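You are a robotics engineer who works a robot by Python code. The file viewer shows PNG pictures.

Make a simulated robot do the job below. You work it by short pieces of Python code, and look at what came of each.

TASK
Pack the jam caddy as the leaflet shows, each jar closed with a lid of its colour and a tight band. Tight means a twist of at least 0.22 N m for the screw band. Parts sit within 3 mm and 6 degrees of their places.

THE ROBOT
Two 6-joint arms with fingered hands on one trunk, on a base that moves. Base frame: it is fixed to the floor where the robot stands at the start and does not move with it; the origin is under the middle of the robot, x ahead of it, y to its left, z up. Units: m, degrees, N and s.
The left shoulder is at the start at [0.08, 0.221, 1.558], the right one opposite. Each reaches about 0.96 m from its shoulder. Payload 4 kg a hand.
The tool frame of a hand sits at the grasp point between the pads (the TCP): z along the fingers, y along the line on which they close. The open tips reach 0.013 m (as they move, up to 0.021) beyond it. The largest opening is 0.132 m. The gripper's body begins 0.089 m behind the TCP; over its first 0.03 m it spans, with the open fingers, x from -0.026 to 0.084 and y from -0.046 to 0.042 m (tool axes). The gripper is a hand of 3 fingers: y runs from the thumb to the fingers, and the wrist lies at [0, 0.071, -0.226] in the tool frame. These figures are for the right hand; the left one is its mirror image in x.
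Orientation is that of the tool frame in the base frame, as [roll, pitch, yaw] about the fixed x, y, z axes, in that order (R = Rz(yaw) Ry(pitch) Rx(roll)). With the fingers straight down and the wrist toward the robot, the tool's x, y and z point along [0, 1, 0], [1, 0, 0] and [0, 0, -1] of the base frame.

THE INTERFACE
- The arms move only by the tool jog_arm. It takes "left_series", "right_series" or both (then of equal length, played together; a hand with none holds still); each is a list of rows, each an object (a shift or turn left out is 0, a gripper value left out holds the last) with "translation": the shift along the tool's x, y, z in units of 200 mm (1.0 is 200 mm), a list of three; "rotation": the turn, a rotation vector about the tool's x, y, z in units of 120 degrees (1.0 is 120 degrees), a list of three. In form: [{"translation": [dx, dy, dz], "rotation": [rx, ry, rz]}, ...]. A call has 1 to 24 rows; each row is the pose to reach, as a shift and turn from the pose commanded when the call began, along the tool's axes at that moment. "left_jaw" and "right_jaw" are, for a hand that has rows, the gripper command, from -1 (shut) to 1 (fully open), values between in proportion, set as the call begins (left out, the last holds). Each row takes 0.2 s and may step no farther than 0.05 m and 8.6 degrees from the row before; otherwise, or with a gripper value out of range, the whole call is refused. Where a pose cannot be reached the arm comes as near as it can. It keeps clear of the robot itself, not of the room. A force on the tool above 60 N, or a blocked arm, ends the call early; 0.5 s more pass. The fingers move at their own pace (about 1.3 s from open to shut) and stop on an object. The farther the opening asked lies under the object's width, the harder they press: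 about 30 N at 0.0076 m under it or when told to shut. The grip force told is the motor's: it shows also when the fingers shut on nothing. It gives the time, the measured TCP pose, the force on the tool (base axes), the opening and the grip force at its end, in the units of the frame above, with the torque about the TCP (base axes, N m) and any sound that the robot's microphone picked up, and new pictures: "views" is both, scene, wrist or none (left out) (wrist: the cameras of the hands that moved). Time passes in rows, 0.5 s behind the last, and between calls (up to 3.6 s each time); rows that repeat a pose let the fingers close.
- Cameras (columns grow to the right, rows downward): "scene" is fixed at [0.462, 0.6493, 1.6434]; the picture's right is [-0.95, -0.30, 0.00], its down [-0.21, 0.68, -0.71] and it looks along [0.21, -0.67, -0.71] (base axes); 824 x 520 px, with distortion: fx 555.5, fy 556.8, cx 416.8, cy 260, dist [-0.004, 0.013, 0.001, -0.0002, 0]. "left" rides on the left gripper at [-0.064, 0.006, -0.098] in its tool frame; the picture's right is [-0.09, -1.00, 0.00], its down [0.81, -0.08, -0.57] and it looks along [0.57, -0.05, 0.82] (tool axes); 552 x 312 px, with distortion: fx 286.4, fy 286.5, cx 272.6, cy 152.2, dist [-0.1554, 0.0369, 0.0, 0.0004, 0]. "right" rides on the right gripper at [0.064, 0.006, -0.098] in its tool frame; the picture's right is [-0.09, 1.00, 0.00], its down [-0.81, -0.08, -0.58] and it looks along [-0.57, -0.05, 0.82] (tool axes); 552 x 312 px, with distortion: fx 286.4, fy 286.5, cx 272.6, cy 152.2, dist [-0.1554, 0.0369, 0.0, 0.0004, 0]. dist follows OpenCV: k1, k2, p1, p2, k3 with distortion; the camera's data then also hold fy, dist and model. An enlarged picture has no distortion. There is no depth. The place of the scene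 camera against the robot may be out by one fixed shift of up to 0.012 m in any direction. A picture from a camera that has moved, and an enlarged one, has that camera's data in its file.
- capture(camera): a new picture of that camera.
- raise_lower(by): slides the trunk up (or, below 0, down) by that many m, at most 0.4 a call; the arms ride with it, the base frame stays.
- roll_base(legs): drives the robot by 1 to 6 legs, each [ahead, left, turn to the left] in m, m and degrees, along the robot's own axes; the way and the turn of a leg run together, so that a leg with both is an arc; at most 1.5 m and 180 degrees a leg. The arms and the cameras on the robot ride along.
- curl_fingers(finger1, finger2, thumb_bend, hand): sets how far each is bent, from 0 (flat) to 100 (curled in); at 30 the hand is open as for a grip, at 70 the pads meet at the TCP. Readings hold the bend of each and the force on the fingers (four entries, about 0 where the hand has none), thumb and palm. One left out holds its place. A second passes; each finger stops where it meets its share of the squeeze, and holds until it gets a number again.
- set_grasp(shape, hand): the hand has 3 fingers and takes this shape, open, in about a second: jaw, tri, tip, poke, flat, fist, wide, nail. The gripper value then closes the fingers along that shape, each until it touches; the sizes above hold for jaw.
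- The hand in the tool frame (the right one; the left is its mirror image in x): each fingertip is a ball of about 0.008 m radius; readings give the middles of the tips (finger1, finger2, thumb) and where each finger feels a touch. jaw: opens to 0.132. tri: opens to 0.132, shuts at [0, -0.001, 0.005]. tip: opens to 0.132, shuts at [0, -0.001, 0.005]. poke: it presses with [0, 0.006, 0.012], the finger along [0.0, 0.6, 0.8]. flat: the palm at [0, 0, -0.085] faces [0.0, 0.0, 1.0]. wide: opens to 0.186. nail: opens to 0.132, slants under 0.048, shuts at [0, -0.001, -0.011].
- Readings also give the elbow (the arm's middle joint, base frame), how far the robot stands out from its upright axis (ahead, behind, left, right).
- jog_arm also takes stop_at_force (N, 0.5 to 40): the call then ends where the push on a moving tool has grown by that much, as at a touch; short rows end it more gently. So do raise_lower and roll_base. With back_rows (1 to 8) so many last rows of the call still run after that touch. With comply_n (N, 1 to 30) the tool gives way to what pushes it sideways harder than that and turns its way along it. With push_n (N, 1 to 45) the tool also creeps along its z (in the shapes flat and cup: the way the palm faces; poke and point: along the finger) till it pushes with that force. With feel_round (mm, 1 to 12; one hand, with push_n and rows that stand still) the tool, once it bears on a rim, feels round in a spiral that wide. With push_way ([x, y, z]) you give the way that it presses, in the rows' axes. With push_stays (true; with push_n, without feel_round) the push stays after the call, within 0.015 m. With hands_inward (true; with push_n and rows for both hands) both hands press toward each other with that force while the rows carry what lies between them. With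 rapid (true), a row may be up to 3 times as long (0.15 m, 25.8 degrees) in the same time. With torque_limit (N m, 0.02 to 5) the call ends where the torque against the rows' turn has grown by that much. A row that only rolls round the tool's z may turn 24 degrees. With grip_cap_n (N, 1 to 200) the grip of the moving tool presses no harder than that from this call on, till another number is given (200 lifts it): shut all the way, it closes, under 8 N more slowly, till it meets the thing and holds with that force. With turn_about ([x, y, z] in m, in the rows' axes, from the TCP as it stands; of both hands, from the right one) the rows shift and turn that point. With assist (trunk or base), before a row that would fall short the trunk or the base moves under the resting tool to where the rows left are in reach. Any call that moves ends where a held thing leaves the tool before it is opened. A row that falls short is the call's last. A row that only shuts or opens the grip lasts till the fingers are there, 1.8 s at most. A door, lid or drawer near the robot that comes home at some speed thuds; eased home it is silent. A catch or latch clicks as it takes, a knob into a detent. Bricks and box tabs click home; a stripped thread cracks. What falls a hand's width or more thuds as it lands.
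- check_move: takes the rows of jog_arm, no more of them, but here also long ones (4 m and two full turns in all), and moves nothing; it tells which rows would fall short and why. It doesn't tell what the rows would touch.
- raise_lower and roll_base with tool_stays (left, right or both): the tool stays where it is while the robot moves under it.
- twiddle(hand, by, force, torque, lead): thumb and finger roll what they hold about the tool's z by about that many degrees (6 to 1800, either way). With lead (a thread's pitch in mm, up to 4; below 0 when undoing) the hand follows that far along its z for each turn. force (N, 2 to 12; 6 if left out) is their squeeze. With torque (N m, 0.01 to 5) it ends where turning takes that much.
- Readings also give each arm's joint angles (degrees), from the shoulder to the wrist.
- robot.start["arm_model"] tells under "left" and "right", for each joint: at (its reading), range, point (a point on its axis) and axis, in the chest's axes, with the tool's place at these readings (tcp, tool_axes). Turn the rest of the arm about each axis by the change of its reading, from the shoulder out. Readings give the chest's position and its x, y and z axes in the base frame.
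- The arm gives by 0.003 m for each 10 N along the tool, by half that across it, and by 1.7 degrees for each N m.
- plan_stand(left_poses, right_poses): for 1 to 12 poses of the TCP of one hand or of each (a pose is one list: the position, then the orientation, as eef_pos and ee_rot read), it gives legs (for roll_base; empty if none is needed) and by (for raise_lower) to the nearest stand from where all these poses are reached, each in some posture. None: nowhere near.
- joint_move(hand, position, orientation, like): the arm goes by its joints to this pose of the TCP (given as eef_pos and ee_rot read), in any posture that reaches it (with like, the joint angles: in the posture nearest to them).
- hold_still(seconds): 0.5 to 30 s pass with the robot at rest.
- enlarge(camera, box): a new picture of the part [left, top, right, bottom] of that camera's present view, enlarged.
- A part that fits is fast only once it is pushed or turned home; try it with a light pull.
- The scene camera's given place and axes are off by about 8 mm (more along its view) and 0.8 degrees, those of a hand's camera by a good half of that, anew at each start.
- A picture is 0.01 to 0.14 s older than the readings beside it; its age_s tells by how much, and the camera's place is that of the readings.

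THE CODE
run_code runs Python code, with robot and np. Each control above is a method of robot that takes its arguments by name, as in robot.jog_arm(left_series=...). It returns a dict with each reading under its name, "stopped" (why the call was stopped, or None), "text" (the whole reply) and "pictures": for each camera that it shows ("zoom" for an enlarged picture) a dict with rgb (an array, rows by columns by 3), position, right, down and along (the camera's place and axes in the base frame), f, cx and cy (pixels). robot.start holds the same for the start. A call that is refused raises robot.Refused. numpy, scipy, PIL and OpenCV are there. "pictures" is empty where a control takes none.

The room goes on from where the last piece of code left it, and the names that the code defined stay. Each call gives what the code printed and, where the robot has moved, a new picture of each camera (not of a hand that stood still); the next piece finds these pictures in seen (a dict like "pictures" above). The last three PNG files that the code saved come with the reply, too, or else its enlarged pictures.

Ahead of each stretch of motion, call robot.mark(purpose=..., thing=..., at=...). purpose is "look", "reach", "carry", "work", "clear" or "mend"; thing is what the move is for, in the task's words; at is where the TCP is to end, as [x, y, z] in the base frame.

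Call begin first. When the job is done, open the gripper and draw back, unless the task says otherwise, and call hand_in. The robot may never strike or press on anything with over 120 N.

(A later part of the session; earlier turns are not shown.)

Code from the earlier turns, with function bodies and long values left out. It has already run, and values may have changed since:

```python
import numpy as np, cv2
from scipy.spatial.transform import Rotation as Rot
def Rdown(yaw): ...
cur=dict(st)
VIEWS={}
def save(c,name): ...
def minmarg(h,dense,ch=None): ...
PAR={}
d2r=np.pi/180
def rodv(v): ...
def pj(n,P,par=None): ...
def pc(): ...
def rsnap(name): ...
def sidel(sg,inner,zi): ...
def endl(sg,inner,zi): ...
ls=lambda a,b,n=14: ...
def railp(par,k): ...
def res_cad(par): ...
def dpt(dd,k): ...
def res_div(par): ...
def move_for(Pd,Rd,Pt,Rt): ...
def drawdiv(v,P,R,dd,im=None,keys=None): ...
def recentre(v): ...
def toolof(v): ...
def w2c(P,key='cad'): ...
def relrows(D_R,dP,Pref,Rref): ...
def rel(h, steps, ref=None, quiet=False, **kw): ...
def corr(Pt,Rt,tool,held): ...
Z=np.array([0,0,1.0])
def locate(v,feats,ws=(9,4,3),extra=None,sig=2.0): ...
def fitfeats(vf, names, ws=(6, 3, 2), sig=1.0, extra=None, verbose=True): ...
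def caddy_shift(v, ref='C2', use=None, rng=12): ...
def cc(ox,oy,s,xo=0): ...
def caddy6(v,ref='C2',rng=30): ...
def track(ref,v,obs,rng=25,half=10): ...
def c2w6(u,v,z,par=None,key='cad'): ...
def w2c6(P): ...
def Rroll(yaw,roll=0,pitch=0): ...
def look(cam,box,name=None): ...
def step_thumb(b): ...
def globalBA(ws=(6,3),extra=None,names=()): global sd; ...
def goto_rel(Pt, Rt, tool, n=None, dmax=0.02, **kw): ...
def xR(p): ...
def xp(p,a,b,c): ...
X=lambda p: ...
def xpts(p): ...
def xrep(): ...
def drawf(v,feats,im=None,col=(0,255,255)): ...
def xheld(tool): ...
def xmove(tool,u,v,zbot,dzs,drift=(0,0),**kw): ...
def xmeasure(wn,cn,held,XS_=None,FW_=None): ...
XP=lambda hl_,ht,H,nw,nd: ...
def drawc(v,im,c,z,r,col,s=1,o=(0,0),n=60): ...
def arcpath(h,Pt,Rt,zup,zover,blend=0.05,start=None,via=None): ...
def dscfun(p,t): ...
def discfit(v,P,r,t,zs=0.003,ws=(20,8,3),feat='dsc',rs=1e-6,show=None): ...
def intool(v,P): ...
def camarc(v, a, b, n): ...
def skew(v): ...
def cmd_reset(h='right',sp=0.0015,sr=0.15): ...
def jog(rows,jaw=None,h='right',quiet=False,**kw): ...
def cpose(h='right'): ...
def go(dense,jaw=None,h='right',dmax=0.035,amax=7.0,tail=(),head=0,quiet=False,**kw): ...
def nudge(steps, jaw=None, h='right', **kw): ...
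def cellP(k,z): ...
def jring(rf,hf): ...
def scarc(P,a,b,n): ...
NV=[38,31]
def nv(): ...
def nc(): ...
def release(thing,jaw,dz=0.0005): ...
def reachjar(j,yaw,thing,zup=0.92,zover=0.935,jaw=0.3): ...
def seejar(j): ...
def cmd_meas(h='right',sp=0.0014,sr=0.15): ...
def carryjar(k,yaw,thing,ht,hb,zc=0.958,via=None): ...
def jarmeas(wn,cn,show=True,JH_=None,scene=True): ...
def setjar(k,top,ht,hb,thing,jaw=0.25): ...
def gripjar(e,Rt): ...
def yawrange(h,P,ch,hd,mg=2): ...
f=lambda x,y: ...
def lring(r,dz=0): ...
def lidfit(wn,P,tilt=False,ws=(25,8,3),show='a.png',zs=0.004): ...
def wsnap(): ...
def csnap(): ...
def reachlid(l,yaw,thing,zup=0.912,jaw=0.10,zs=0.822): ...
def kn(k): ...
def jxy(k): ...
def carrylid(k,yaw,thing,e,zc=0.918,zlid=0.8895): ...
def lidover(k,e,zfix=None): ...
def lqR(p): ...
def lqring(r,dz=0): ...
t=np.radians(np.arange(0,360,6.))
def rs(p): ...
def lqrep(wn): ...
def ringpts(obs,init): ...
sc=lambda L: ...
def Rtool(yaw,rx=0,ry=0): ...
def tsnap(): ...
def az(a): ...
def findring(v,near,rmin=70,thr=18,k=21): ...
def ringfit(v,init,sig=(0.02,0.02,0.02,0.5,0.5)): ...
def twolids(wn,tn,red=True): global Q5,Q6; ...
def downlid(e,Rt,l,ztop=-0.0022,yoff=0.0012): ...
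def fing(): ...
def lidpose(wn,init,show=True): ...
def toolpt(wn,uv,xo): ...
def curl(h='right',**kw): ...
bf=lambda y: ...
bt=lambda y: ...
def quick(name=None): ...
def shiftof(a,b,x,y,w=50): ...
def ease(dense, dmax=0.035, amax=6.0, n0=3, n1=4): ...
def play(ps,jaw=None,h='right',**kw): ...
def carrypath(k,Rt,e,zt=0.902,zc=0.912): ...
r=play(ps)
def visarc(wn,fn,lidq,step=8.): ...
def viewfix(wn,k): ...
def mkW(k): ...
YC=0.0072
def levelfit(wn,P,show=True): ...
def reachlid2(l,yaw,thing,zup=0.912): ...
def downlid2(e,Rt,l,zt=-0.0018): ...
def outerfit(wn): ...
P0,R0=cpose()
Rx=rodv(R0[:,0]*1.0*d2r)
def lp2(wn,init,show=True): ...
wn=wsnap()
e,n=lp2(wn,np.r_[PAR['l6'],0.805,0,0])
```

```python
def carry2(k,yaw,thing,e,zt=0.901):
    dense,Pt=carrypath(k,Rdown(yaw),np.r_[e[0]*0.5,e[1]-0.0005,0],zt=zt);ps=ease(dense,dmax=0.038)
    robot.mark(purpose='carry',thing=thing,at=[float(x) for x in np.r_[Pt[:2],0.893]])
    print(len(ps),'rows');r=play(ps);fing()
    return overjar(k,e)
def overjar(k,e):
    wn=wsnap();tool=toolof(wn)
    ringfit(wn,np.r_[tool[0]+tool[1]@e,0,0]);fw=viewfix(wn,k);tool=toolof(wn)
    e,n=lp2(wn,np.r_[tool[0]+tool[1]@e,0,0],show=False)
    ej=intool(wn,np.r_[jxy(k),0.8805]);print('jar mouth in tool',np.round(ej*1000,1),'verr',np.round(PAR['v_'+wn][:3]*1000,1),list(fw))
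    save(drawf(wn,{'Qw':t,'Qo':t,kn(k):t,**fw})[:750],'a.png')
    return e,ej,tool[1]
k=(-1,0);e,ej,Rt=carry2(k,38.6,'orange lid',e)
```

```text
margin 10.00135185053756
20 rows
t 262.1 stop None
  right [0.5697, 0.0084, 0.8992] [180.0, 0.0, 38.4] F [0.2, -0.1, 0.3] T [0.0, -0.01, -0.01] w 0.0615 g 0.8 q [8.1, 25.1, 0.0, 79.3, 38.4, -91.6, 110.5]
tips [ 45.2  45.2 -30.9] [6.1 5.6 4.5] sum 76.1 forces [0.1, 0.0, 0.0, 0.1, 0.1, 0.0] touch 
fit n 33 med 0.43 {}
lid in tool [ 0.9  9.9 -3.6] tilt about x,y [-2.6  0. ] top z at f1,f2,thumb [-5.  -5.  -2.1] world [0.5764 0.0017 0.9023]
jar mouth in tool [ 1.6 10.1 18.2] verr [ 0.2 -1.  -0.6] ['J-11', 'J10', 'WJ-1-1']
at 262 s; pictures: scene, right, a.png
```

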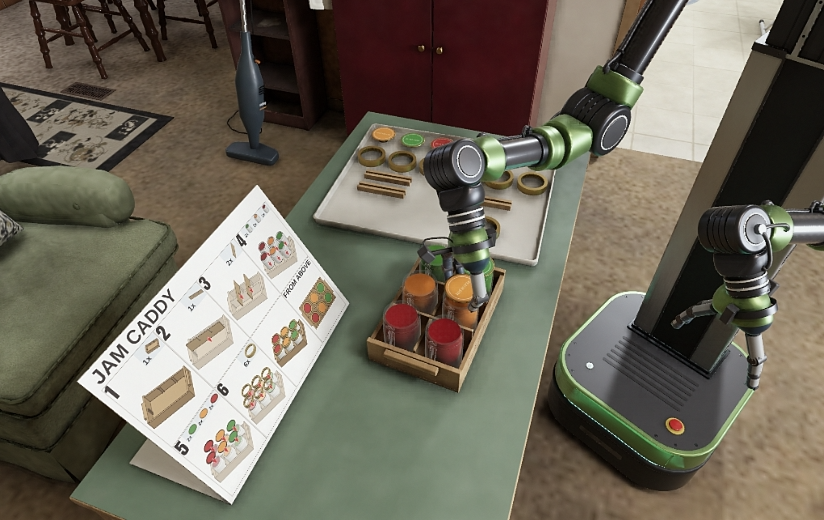

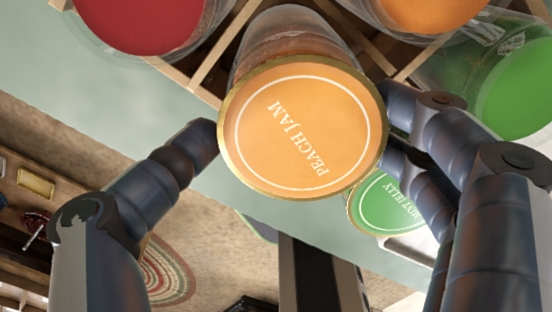

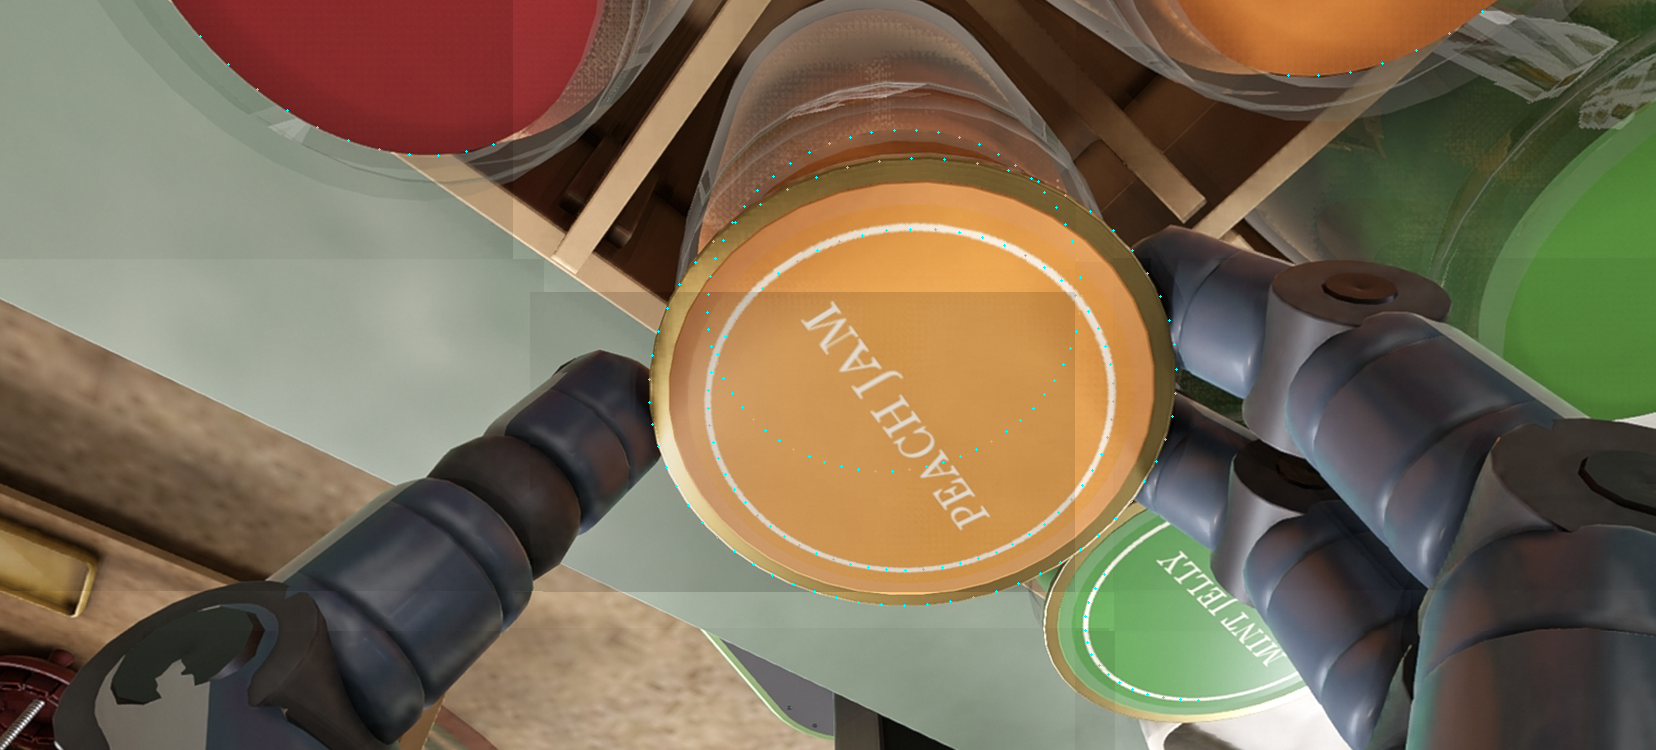

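```python
def setlid(k,e,ej,Rt,thing,zr=0.0136):
    d=Rt@np.r_[(ej-e)[:2],0];n=np.linalg.norm(d);d=d*max(n-0.001,0)/max(n,1e-9)*0.7;dz=ej[2]-zr;print('shift',np.round(d*1000,1),round(dz*1000,1))
    nudge([d-Z*dz*0.55,d-Z*dz],stop_at_force=2)
    if n>0.002:
        e,ej,Rt=overjar(k,e)
        if np.linalg.norm((ej-e)[:2])>0.002: print('STILL OFF');return False
    P0,_=cpose();robot.mark(purpose='clear',thing=thing,at=[float(x) for x in P0+Z*0.015])
    curl(finger1=bf(48.8),finger2=bf(48.8))
    return checklid(k)
def checklid(k):
    wn=wsnap();cn=csnap();ringfit(wn,np.r_[jxy(k),0.883,0,0]);fw=viewfix(wn,k);ringfit(wn,np.r_[jxy(k),0.883,0,0])
    fs={'Qw':scarc(PAR['lq'][:3],0,354,40)}
    fitfeats({wn:{'Qw':t},cn:fs},['lq'],ws=(6,4,3),sig=1.0)
    d=(PAR['lq'][:2]-jxy(k))*1000;tl=np.degrees(np.linalg.norm(PAR['lq'][3:]))
    print('lid off jar',np.round(d,1),'z',round(PAR['lq'][2],4),'tilt',np.round(np.degrees(PAR['lq'][3:]),1))
    u=pj(cn,PAR['lq'][:3]).astype(int);x0=min(max(u[0]-150,0),690);y0=max(u[1]-110,0)
    b=cv2.resize(drawf(cn,fs)[y0:y0+260,x0:x0+300],(750,650),interpolation=cv2.INTER_CUBIC)
    save(np.hstack([drawf(wn,{'Qw':t,'Qo':t})[:650,450:1350],b]),'b.png')
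    return bool(np.linalg.norm(d)<1.3 and tl<1.6 and abs(PAR['lq'][2]-0.883)<0.0012)
ok=setlid(k,e,ej,Rt,'orange lid');print(ok)
```

```text
shift [0. 0. 0.] 4.6
t 263.0 stop None
  right [0.5714, 0.009, 0.8955] [-179.9, 0.0, 38.4] F [0.0, -0.2, -0.2] T [0.01, 0.02, 0.01] w 0.0615 g 0.8 q [8.3, 25.0, 0.0, 78.7, 38.5, -91.1, 110.0]
t 263.8 stop None
  right [0.5713, 0.0088, 0.8953] [180.0, 0.0, 38.4] F [-0.9, 0.0, 0.0] T [0.02, 0.0, 0.02] w 0.0653 g 0.1 q [8.3, 25.0, 0.0, 78.7, 38.5, -91.1, 109.9]
tips [ 49.5  49.2 -30.9] [5.7 5.2 4.5] sum 80.2 forces [0.0, 0.0, 0.0, 0.0, 0.0, 0.0] touch 
[45.0, 45.0, 57.0]
fit n 36 med 0.28 {}
fit n 90 med 0.37 {'lq': [0.04, 0.05, 0.1, 3.46, 3.57]}
lid off jar [0.1 0.2] z 0.8828 tilt [0.1 0.8]
True
at 264 s; pictures: scene, right, b.png
```

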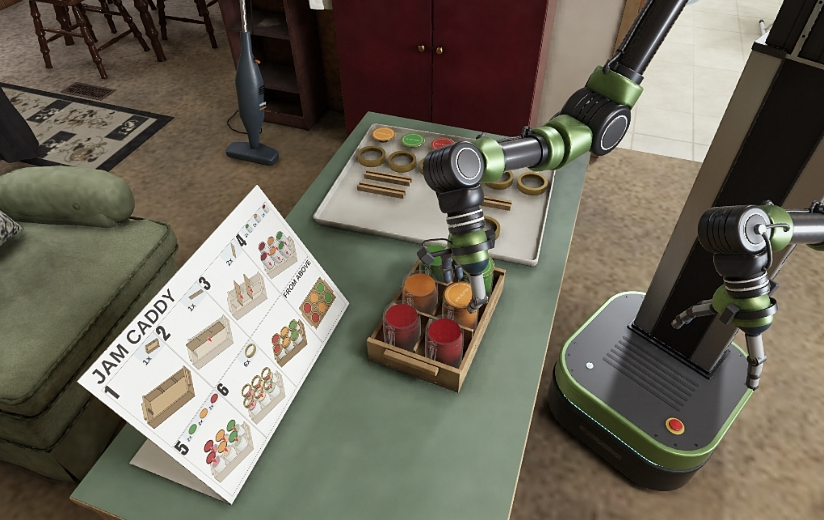

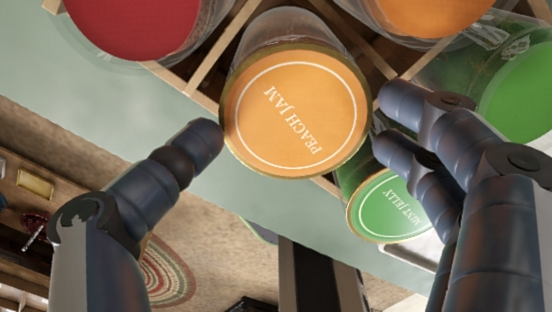

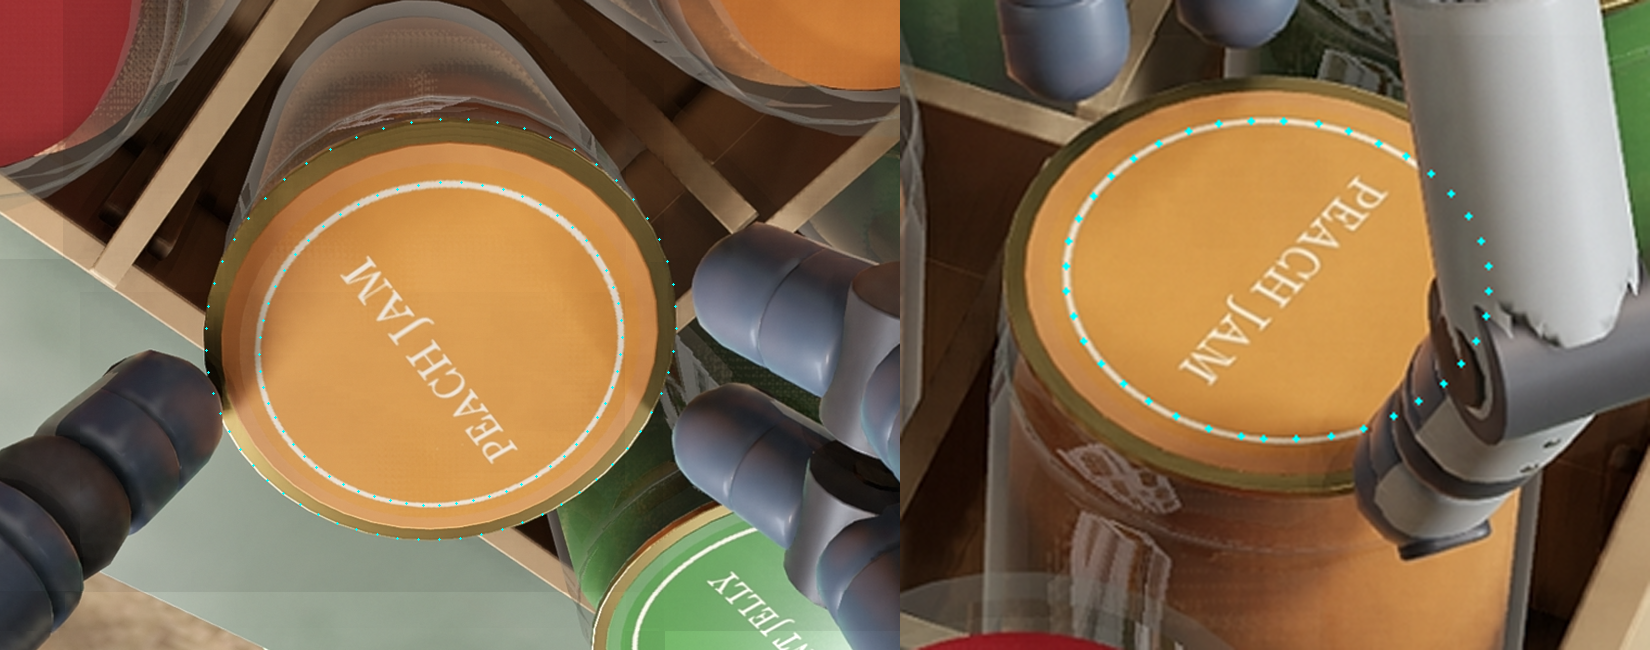

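```python
def reachlid2(l,yaw,thing,zup=0.912):
    Rt=Rtool(yaw,-1);Pt=np.r_[PAR[l],0.8022]-Rt@np.array([0,YC,-0.0005])+Z*0.022
    P0,R0=cpose();f=float(np.clip((P0[1]+0.17)/(P0[1]-Pt[1]),0.15,0.6))
    dense=arcpath('right',Pt,Rt,zup,0.85,blend=0.025,start=(P0,R0),via=[(np.r_[P0[:2]+(Pt-P0)[:2]*f,zup],f)])
    m=minmarg('right',dense);print('margin',m);assert m>2
    robot.mark(purpose='reach',thing=thing,at=[float(x) for x in Pt-Z*0.022])
    play(ease(dense,dmax=0.044,amax=7.5,n0=2,n1=4))
    wn=wsnap();e=levelfit(wn,np.r_[PAR[l],0.8022]);print('cmd-actual',np.round((cpose()[0]-toolof(wn)[0])*1000,1));return e,toolof(wn)[1],cpose()[0]-toolof(wn)[0]
mkW(k)
curl(thumb_bend=bt(-37.5))
e,Rt,err=reachlid2('l5',-48,'red lid');fing()
```

```text
t 264.7 stop None
  right [0.5713, 0.0088, 0.8953] [-179.9, 0.0, 38.4] F [-0.9, -0.1, -0.2] T [0.0, -0.02, 0.03] w 0.0731 g 0.1 q [8.3, 25.0, 0.0, 78.7, 38.5, -91.1, 109.9]
tips [ 49.5  49.2 -38.7] [5.7 5.2 3.3] sum 88.0 forces [0.0, 0.0, 0.0, 0.0, 0.1, 0.0] touch 
[45.0, 45.0, 52.0]
margin 18.503960968728734
t 268.7 stop None
  right [0.5995, -0.5603, 0.8253] [179.0, 0.1, -48.1] F [-0.8, 0.2, -0.3] T [-0.03, 0.0, -0.04] w 0.0734 g 0.1 q [88.3, -14.5, 0.0, 114.6, 36.2, -85.0, 112.9]
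lid [ 0.5926 -0.565   0.803 ] in tool [-0.5  7.9 21.6]
cmd-actual [-0.8 -0.3 -0. ]
tips [ 49.5  49.2 -38.7] [5.7 5.2 3.3] sum 88.0 forces [0.0, 0.0, 0.1, 0.1, 0.0, 0.0] touch
at 269 s; pictures: scene, right, a.png
```

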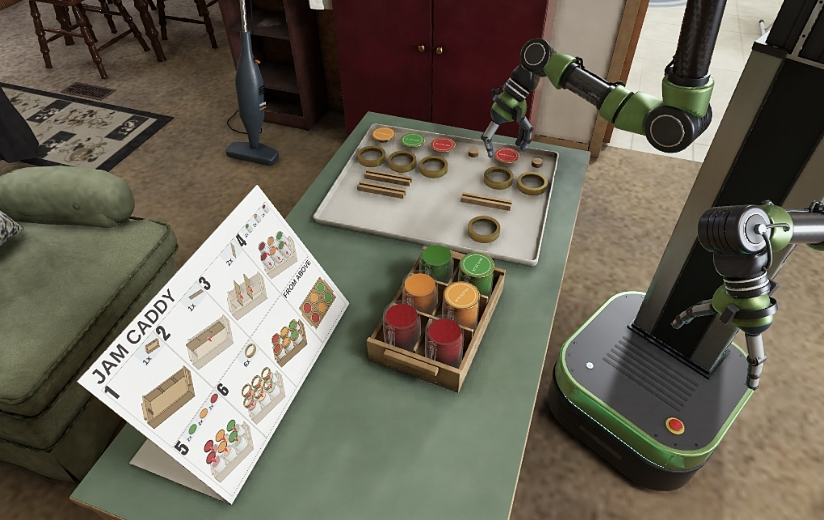

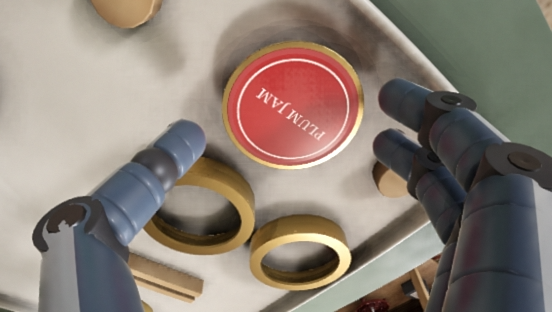

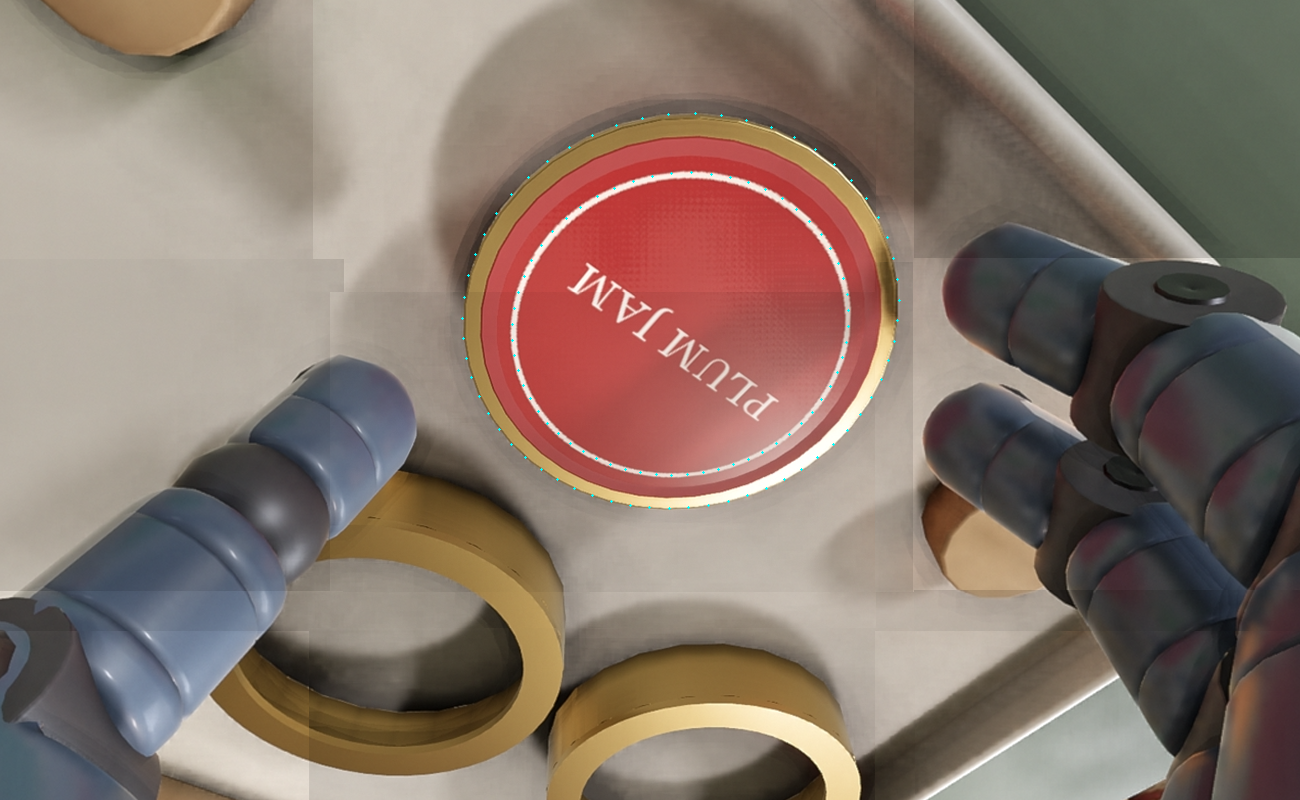

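```python
def downlid2(e,Rt,err,l,zt=-0.0007):
    d=Rt@(e-np.array([0,YC,zt]))-0.7*err;dzv=-d[2];d[2]=0
    dz=0.5*dzv+0.5*(cpose()[0][2]-0.8015)
    n=np.linalg.norm(d);d=d*max(n-0.0005,0)/max(n,1e-9)*0.8;print('shift',np.round(d*1000,1),round(dzv*1000,1),round(dz*1000,1))
    r=nudge([d*k-Z*dz*f for k,f in ((0.7,0.1),(1,0.3),(1,0.52),(1,0.72),(1,0.87),(1,0.96),(1,1.0))],stop_at_force=2.5)
    wn=wsnap();e,n=lp2(wn,np.r_[PAR[l],0.8022,0,0]);return e
def closelid(l,yp,yt):
    curl(finger1=bf(yp),finger2=bf(yp),thumb_bend=bt(yt))
    wn=wsnap();e,n=lp2(wn,np.r_[PAR[l],0.8035,0,0]);return e
e=downlid2(e,Rt,err,'l5')
if e[2]<0.0002 and abs(e[1]-YC)<0.0025 and abs(e[0])<0.002: e=closelid('l5',45.7,-32.0)
```

```text
shift [-0.1 -0.   0. ] 22.2 22.6
t 270.6 stop None
  right [0.5971, -0.5611, 0.8011] [179.0, 0.1, -48.1] F [-0.2, -0.2, 1.3] T [0.06, -0.01, 0.03] w 0.0734 g 0.2 q [88.4, -14.7, 0.0, 111.0, 36.5, -82.0, 110.5]
lid in tool [-0.6  7.4 -0.8] tilt about x,y [-0.2 -0.2] top z at f1,f2,thumb [-1.  -0.9 -0.7] world [ 0.5919 -0.5652  0.8018]
t 271.9 stop None
  right [0.5972, -0.5611, 0.8011] [179.1, 0.1, -48.1] F [-0.6, 0.0, 0.7] T [0.03, -0.03, 0.01] w 0.0688 g 0.2 q [88.4, -14.7, 0.0, 111.0, 36.6, -82.0, 110.5]
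tips [ 45.7  46.2 -36.8] [5.8 5.3 3. ] sum 82.8 forces [0.1, 0.0, 0.0, 0.1, 0.9, 0.0] touch [None, None, [0.0013, -0.041, 0.0138]]
[47.0, 47.0, 53.0]
lid in tool [-0.8  7.9 -0.9] tilt about x,y [-0.3 -0.4] top z at f1,f2,thumb [-1.1 -1.  -0.7] world [ 0.5914 -0.5654  0.8018]
at 272 s; pictures: scene, right, a.png
```

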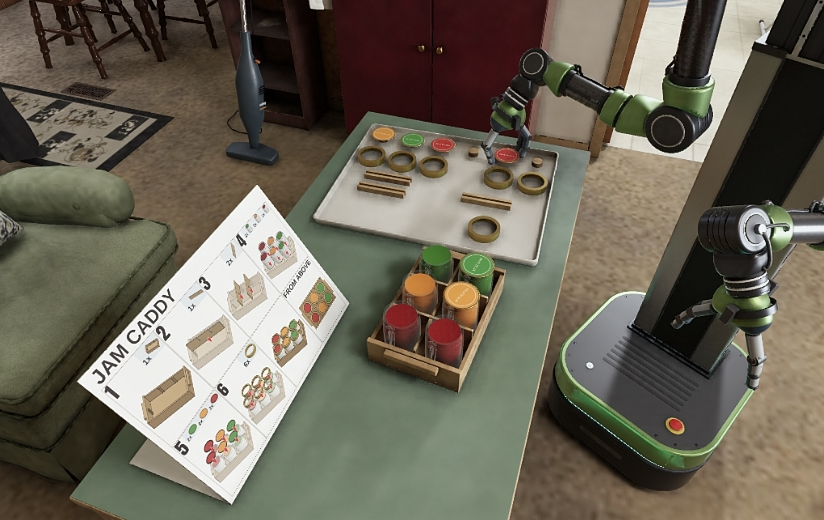

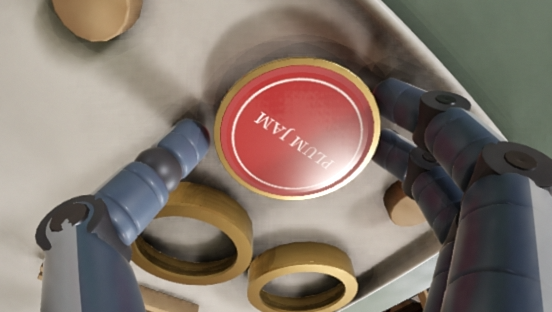

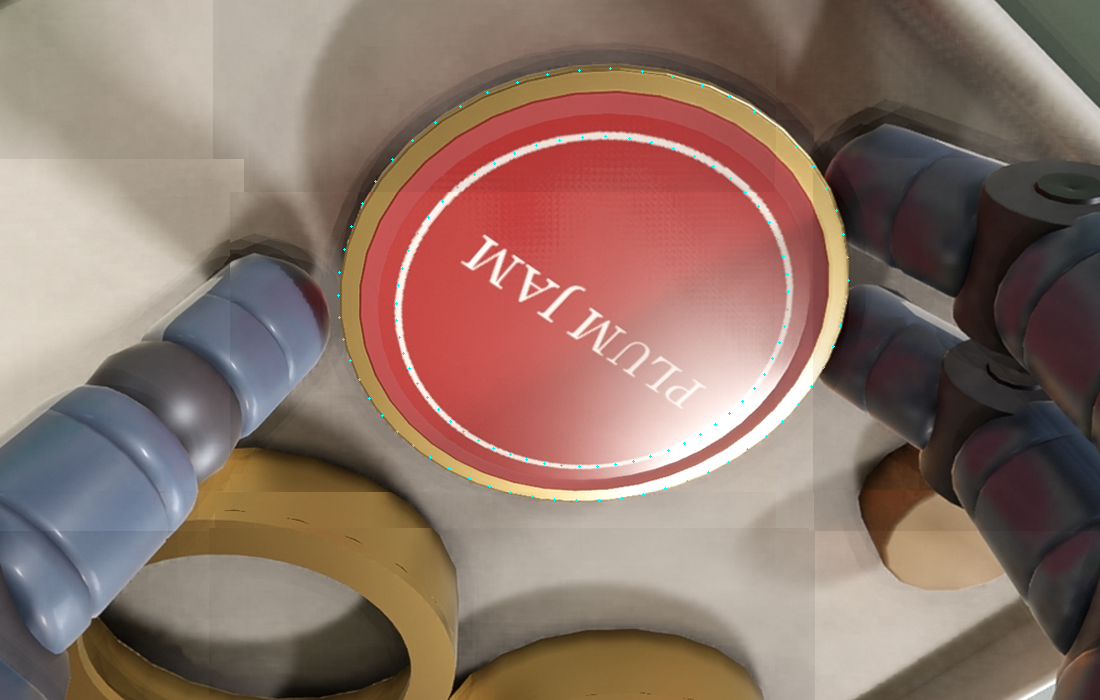

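```python
P0,R0=cpose();Rx=rodv(R0[:,0]*0.7*d2r)
nudge([(Z*0.0004,Rx)]);fing()
e=closelid('l5',45.5,-32.0)
```

```text
t 272.7 stop None
  right [0.6006, -0.5607, 0.8011] [179.3, 0.0, -47.9] F [0.0, 0.7, 0.2] T [0.04, -0.02, -0.01] w 0.0664 g 0.0 q [88.6, -14.8, 0.0, 110.9, 36.9, -81.8, 110.1]
tips [ 45.7  46.2 -34.2] [5.8 5.3 4.5] sum 80.2 forces [0.0, 0.1, 0.1, 0.0, 0.0, 0.0] touch 
t 273.8 stop None
  right [0.5997, -0.5609, 0.802] [179.3, -0.1, -47.9] F [-0.2, 0.8, -0.8] T [-0.01, -0.02, 0.0] w 0.0653 g 0.1 q [88.6, -14.8, 0.0, 110.9, 36.9, -81.7, 110.1]
tips [ 45.7  46.2 -33.7] [5.8 5.3 3.5] sum 79.6 forces [0.0, 0.0, 0.1, 0.1, 0.1, 0.0] touch 
[47.0, 47.0, 55.0]
lid in tool [-1.   8.6 -1.4] tilt about x,y [ 0.7 -0.4] top z at f1,f2,thumb [-1.  -0.9 -1.8] world [ 0.5923 -0.5655  0.8032]
at 274 s; pictures: scene, right, a.png
```

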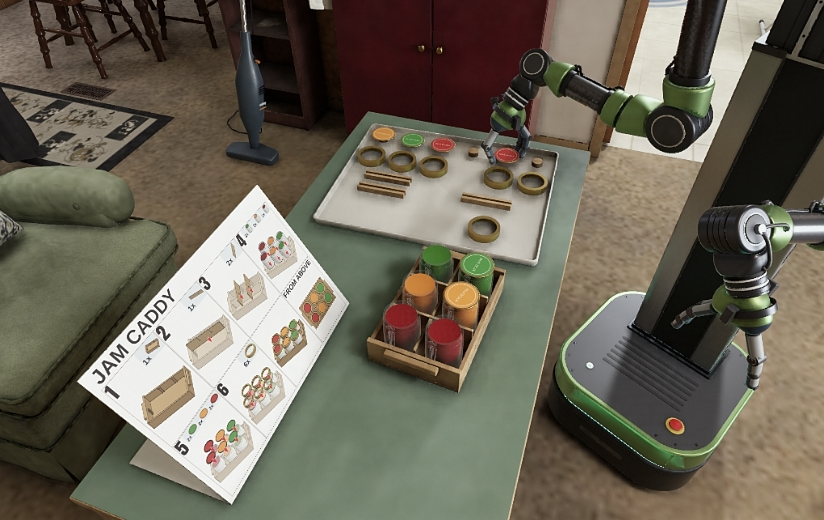

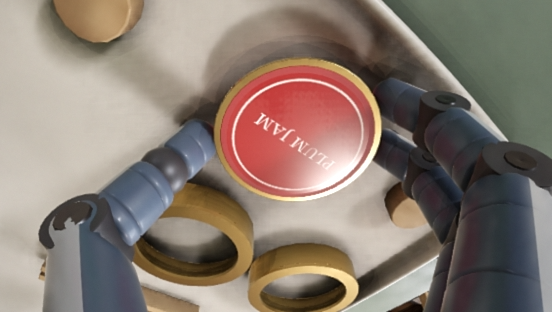

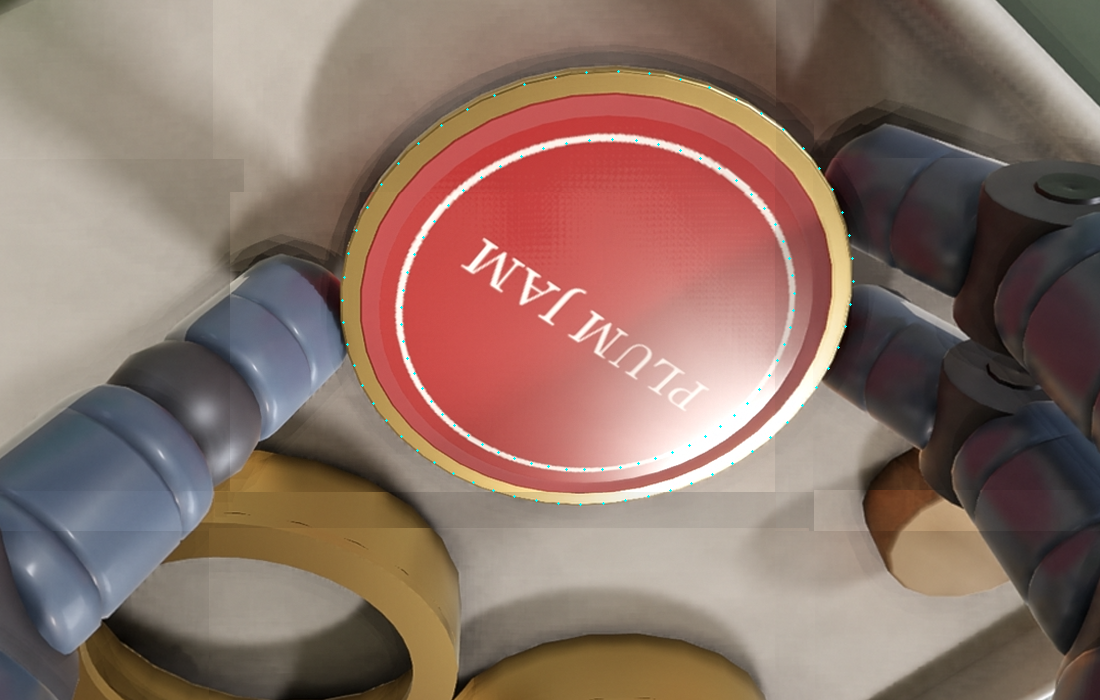

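```python
def cradled(e,n):
    zf=lambda x,y:e[2]-(n[0]*(x-e[0])+n[1]*(y-e[1]))/n[2]
    return zf(0,e[1]+0.031)<-0.0032 and zf(0,e[1]-0.033)<0.0002 and zf(0,e[1]+0.031)>-0.011 and abs(n[0])<0.07
def closelid(l,yp,yt):
    curl(finger1=bf(yp),finger2=bf(yp),thumb_bend=bt(yt))
    wn=wsnap();return lp2(wn,np.r_[PAR[l],0.804,0,0])
def overjar(k,e):
    wn=wsnap();tool=toolof(wn);err=cpose()[0]-tool[0]
    ringfit(wn,np.r_[tool[0]+tool[1]@e,0,0]);fw=viewfix(wn,k);tool=toolof(wn)
    e,n=lp2(wn,np.r_[tool[0]+tool[1]@e,0,0],show=False)
    ej=intool(wn,np.r_[jxy(k),0.8805]);print('jar mouth in tool',np.round(ej*1000,1),'verr',np.round(PAR['v_'+wn][:3]*1000,1),list(fw),'cmd-actual in tool',np.round(tool[1].T@err*1000,1))
    save(drawf(wn,{'Qw':t,'Qo':t,kn(k):t,**fw})[:750],'a.png')
    return e,ej,tool[1]
e,n=closelid('l5',43.9,-29.8)
if cradled(e,n):
    k=(-1,1);e,ej,Rt=carry2(k,38.6,'red lid',e)
```

```text
t 275.2 stop None
  right [0.5997, -0.5609, 0.8023] [179.4, -0.1, -47.9] F [-0.1, -0.1, 0.9] T [0.01, -0.03, -0.04] w 0.0633 g 0.2 q [88.6, -14.8, 0.0, 110.9, 36.9, -81.7, 110.1]
tips [ 45.8  44.3 -31.4] [5.8 5.3 3.5] sum 76.4 forces [0.0, 0.0, 0.0, 0.0, 0.5, 0.0] touch [None, None, [-0.0008, -0.0352, 0.0136]]
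[48.0, 48.0, 56.0]
lid in tool [-0.7 13.2 -5.7] tilt about x,y [-8.6  1.8] top z at f1,f2,thumb [-10.1 -10.7  -0.7] world [ 0.5891 -0.5688  0.8078]
margin 18.159492536655762
23 rows
t 281.2 stop None
  right [0.5795, 0.0953, 0.9] [-179.9, 0.3, 38.9] F [0.9, 0.4, -0.7] T [0.0, 0.02, 0.02] w 0.0613 g 0.1 q [4.1, 39.6, 0.0, 55.3, 38.1, -82.1, 107.7]
tips [ 45.8  44.3 -30.8] [5.8 5.3 4.7] sum 75.8 forces [0.1, 0.0, 0.0, 0.0, 0.1, 0.0] touch 
fit n 23 med 0.24 {}
lid in tool [-2.8 18.8 -8.3] tilt about x,y [-2.6  3.6] top z at f1,f2,thumb [ -8.9 -10.2  -6.7] world [0.5887 0.0792 0.9085]
jar mouth in tool [-1.1 13.2 19.7] verr [ 0.3  0.5 -0.6] ['J11', 'WJ-10'] cmd-actual in tool [-0.3  0.1  0. ]
at 281 s; pictures: scene, right, a.png
```

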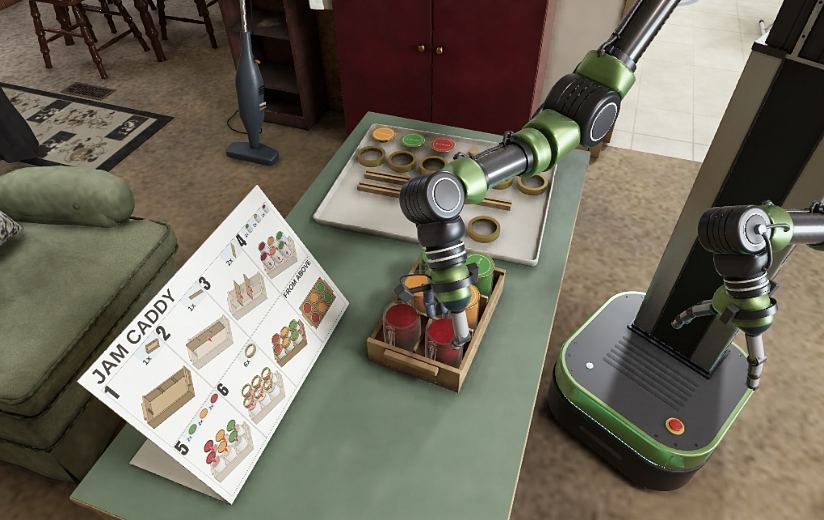

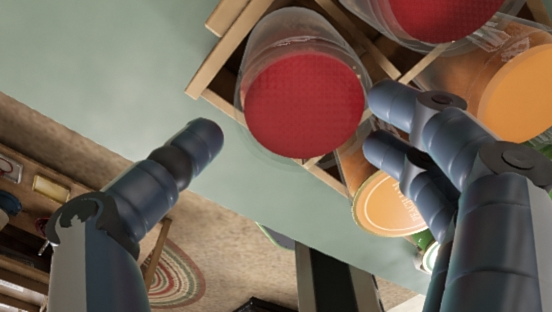

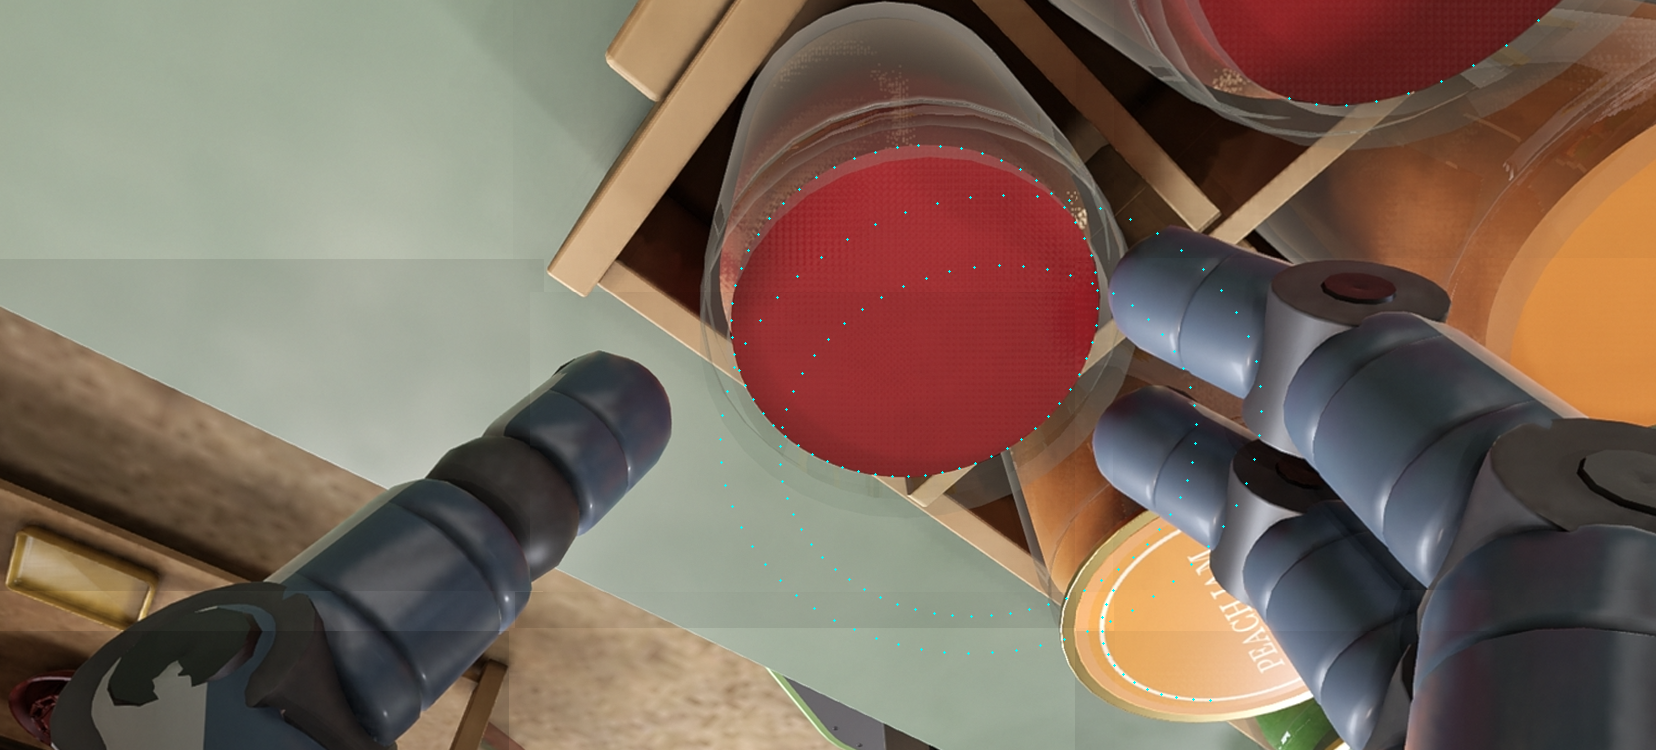

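```python
z=robot.enlarge(camera='scene',box=[400,120,600,280])['pictures']['zoom']
save(cv2.resize(z['rgb'],None,fx=1.8,fy=1.8,interpolation=cv2.INTER_CUBIC),'a.png')
c=robot.capture(camera='left')['pictures']['left'];save(c['rgb'],'b.png')
wp='WR%d'%(NV[0]-1);save(VIEWS[wp]['rgb'][100:800,300:1400],'c.png')
print(r['text'] if False else '', cur['text'])
```

```text
time_s: 281.2
left_eef_pos: [0.1316, -0.0378, 0.8411]
left_ee_rot: [179.9, -0.1, 46.4]
left_force: [0.3, -0.1, 0.4]
left_ft_torque: [0.0, 0.03, 0.0]
left_width: 0.1318
left_gripper_force: 0.1
left_shape: jaw
left_bend: [30.0, 30.0, 30.0]
left_finger forces: [0.1, 0.1, 0.0, 0.0, 0.0, 0.1]
left_fingertips: [[-0.0118, 0.0746, 0.005], [0.0117, 0.0743, 0.0053], [-0.0003, -0.0745, 0.0038]]
left_joint angles: [-28.7, -8.0, 0.0, 111.5, -41.2, -108.9, -88.4]
left_elbow: [-0.1083, -0.2783, 1.0256]
right_eef_pos: [0.5795, 0.0953, 0.9]
right_ee_rot: [-179.9, 0.3, 38.9]
right_force: [0.9, 0.4, -0.7]
right_ft_torque: [0.0, 0.02, 0.02]
right_width: 0.0613
right_gripper_force: 0.1
right_shape: fingers
right_bend: [48.0, 48.0, 57.0]
right_finger forces: [0.1, 0.0, 0.0, 0.0, 0.1, 0.0]
right_fingertips: [[0.0123, 0.0458, 0.0058], [-0.012, 0.0443, 0.0053], [0.0, -0.0308, 0.0047]]
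right_joint angles: [4.1, 39.6, 0.0, 55.3, 38.1, -82.1, 107.7]
right_elbow: [0.4371, -0.2517, 1.1354]
right joints allow a turn about the tool's z of: [60.0, -40.0]
trunk travel left (down, up): [-0.654, 0.186]
robot x, y, heading: [0.0609, -0.443, 61.6]
stands out: [0.804, 0.29, 0.318, 0.324]
chest position: [0.0628, -0.4385, 1.4009]
chest axes: [[0.4775, 0.8786, -0.0026], [-0.8786, 0.4775, 0.0003], [0.0015, 0.0021, 1.0]]
at 281 s; pictures: a.png, b.png, c.png
```

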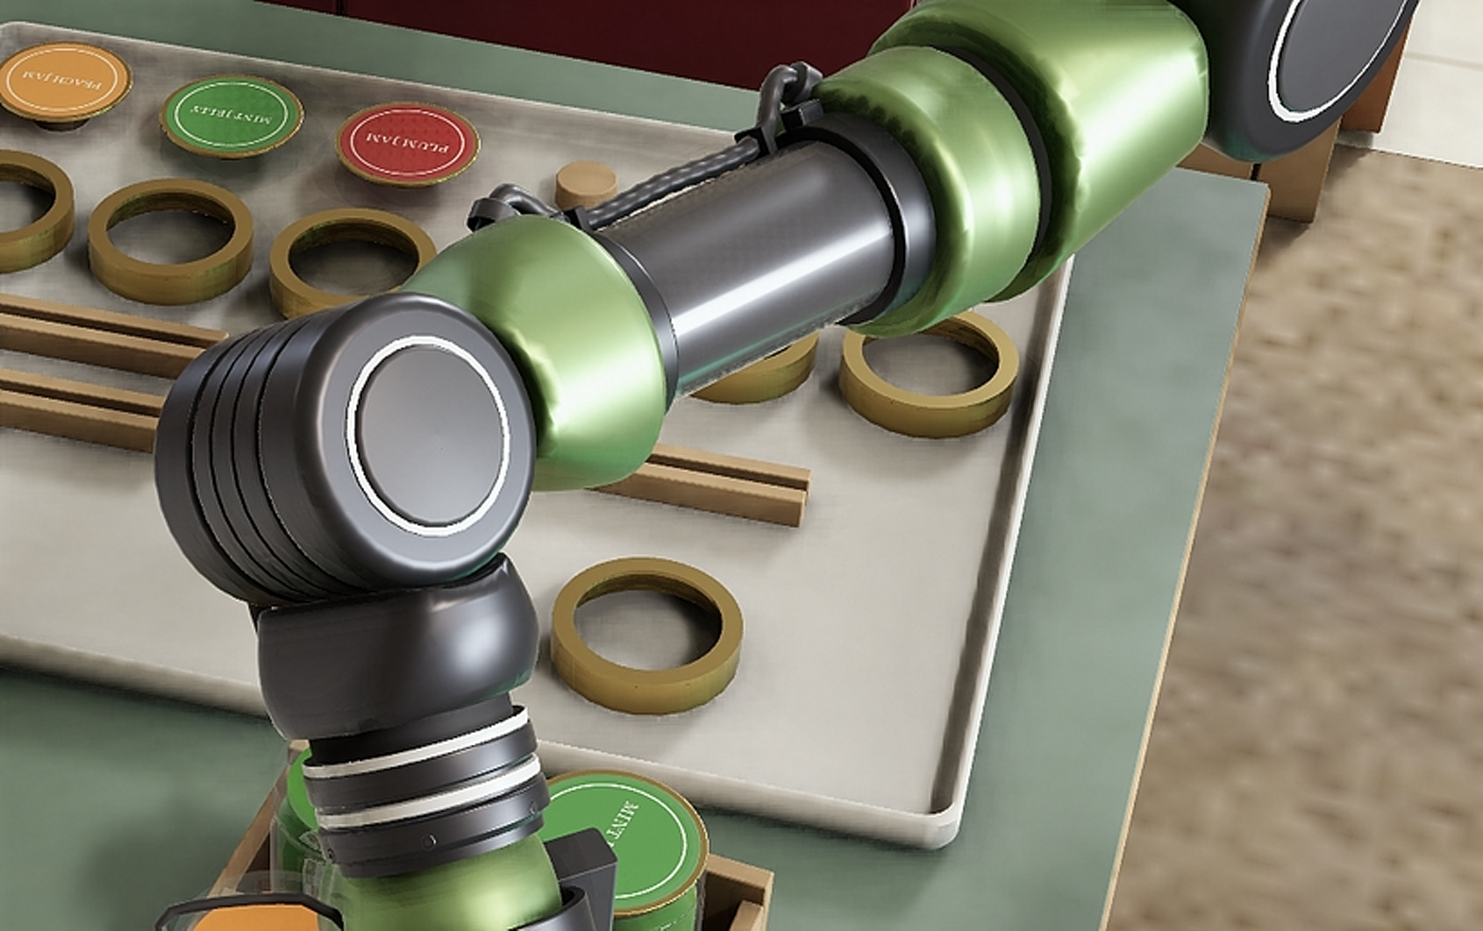

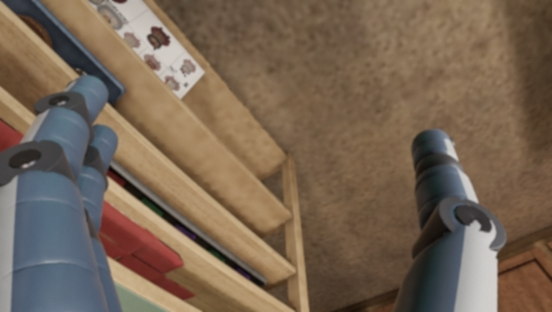

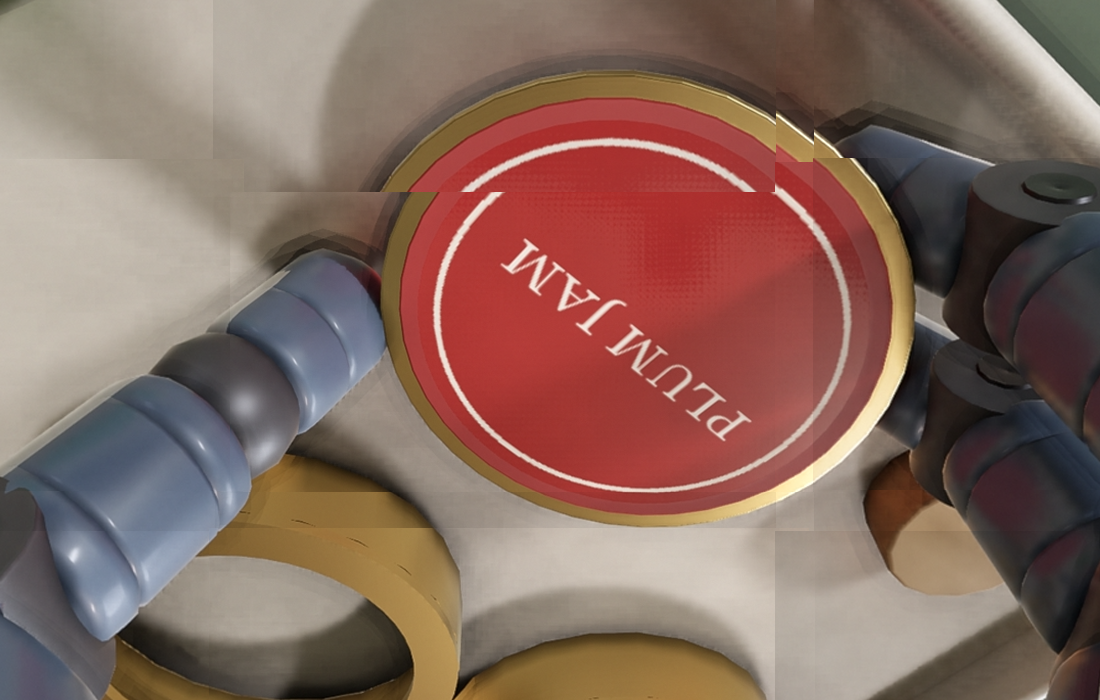

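```python
Rt=Rtool(-48,-0.3);Pt=np.r_[PAR['l5'],0.8022]-Rt@np.array([0,YC,-0.0005])+Z*0.048
robot.mark(purpose='mend',thing='red lid',at=[float(x) for x in Pt])
curl(finger1=bf(48.8),finger2=bf(48.8),thumb_bend=bt(-37.5))
P0,R0=cpose();f=float(np.clip((P0[1]+0.17)/(P0[1]-Pt[1]),0.15,0.6))
dense=arcpath('right',Pt,Rt,0.912,0.865,blend=0.025,start=(P0,R0),via=[(np.r_[P0[:2]+(Pt-P0)[:2]*f,0.912],f)])
print(minmarg('right',dense));play(ease(dense,dmax=0.044,amax=7.5,n0=2,n1=4))
wn=wsnap();save(VIEWS[wn]['rgb'],'a.png')
```

```text
t 282.0 stop None
  right [0.5795, 0.0951, 0.8999] [-179.8, 0.4, 38.7] F [0.0, -0.8, -0.6] T [0.02, -0.03, -0.03] w 0.0735 g 0.1 q [4.1, 39.5, 0.0, 55.4, 38.1, -82.1, 107.7]
tips [ 48.8  48.4 -39.5] [5.8 5.4 4.1] sum 88.1 forces [0.0, 0.0, 0.0, 0.0, 0.0, 0.1] touch 
[45.0, 45.0, 52.0]
17.983791578114108
t 286.2 stop None
  right [0.595, -0.5602, 0.8473] [179.5, 0.1, -47.8] F [-0.2, 0.3, 0.2] T [0.0, 0.0, 0.04] w 0.0736 g 0.1 q [89.1, -14.7, 0.0, 118.8, 36.8, -88.6, 114.6]
at 286 s; pictures: scene, right, a.png
```

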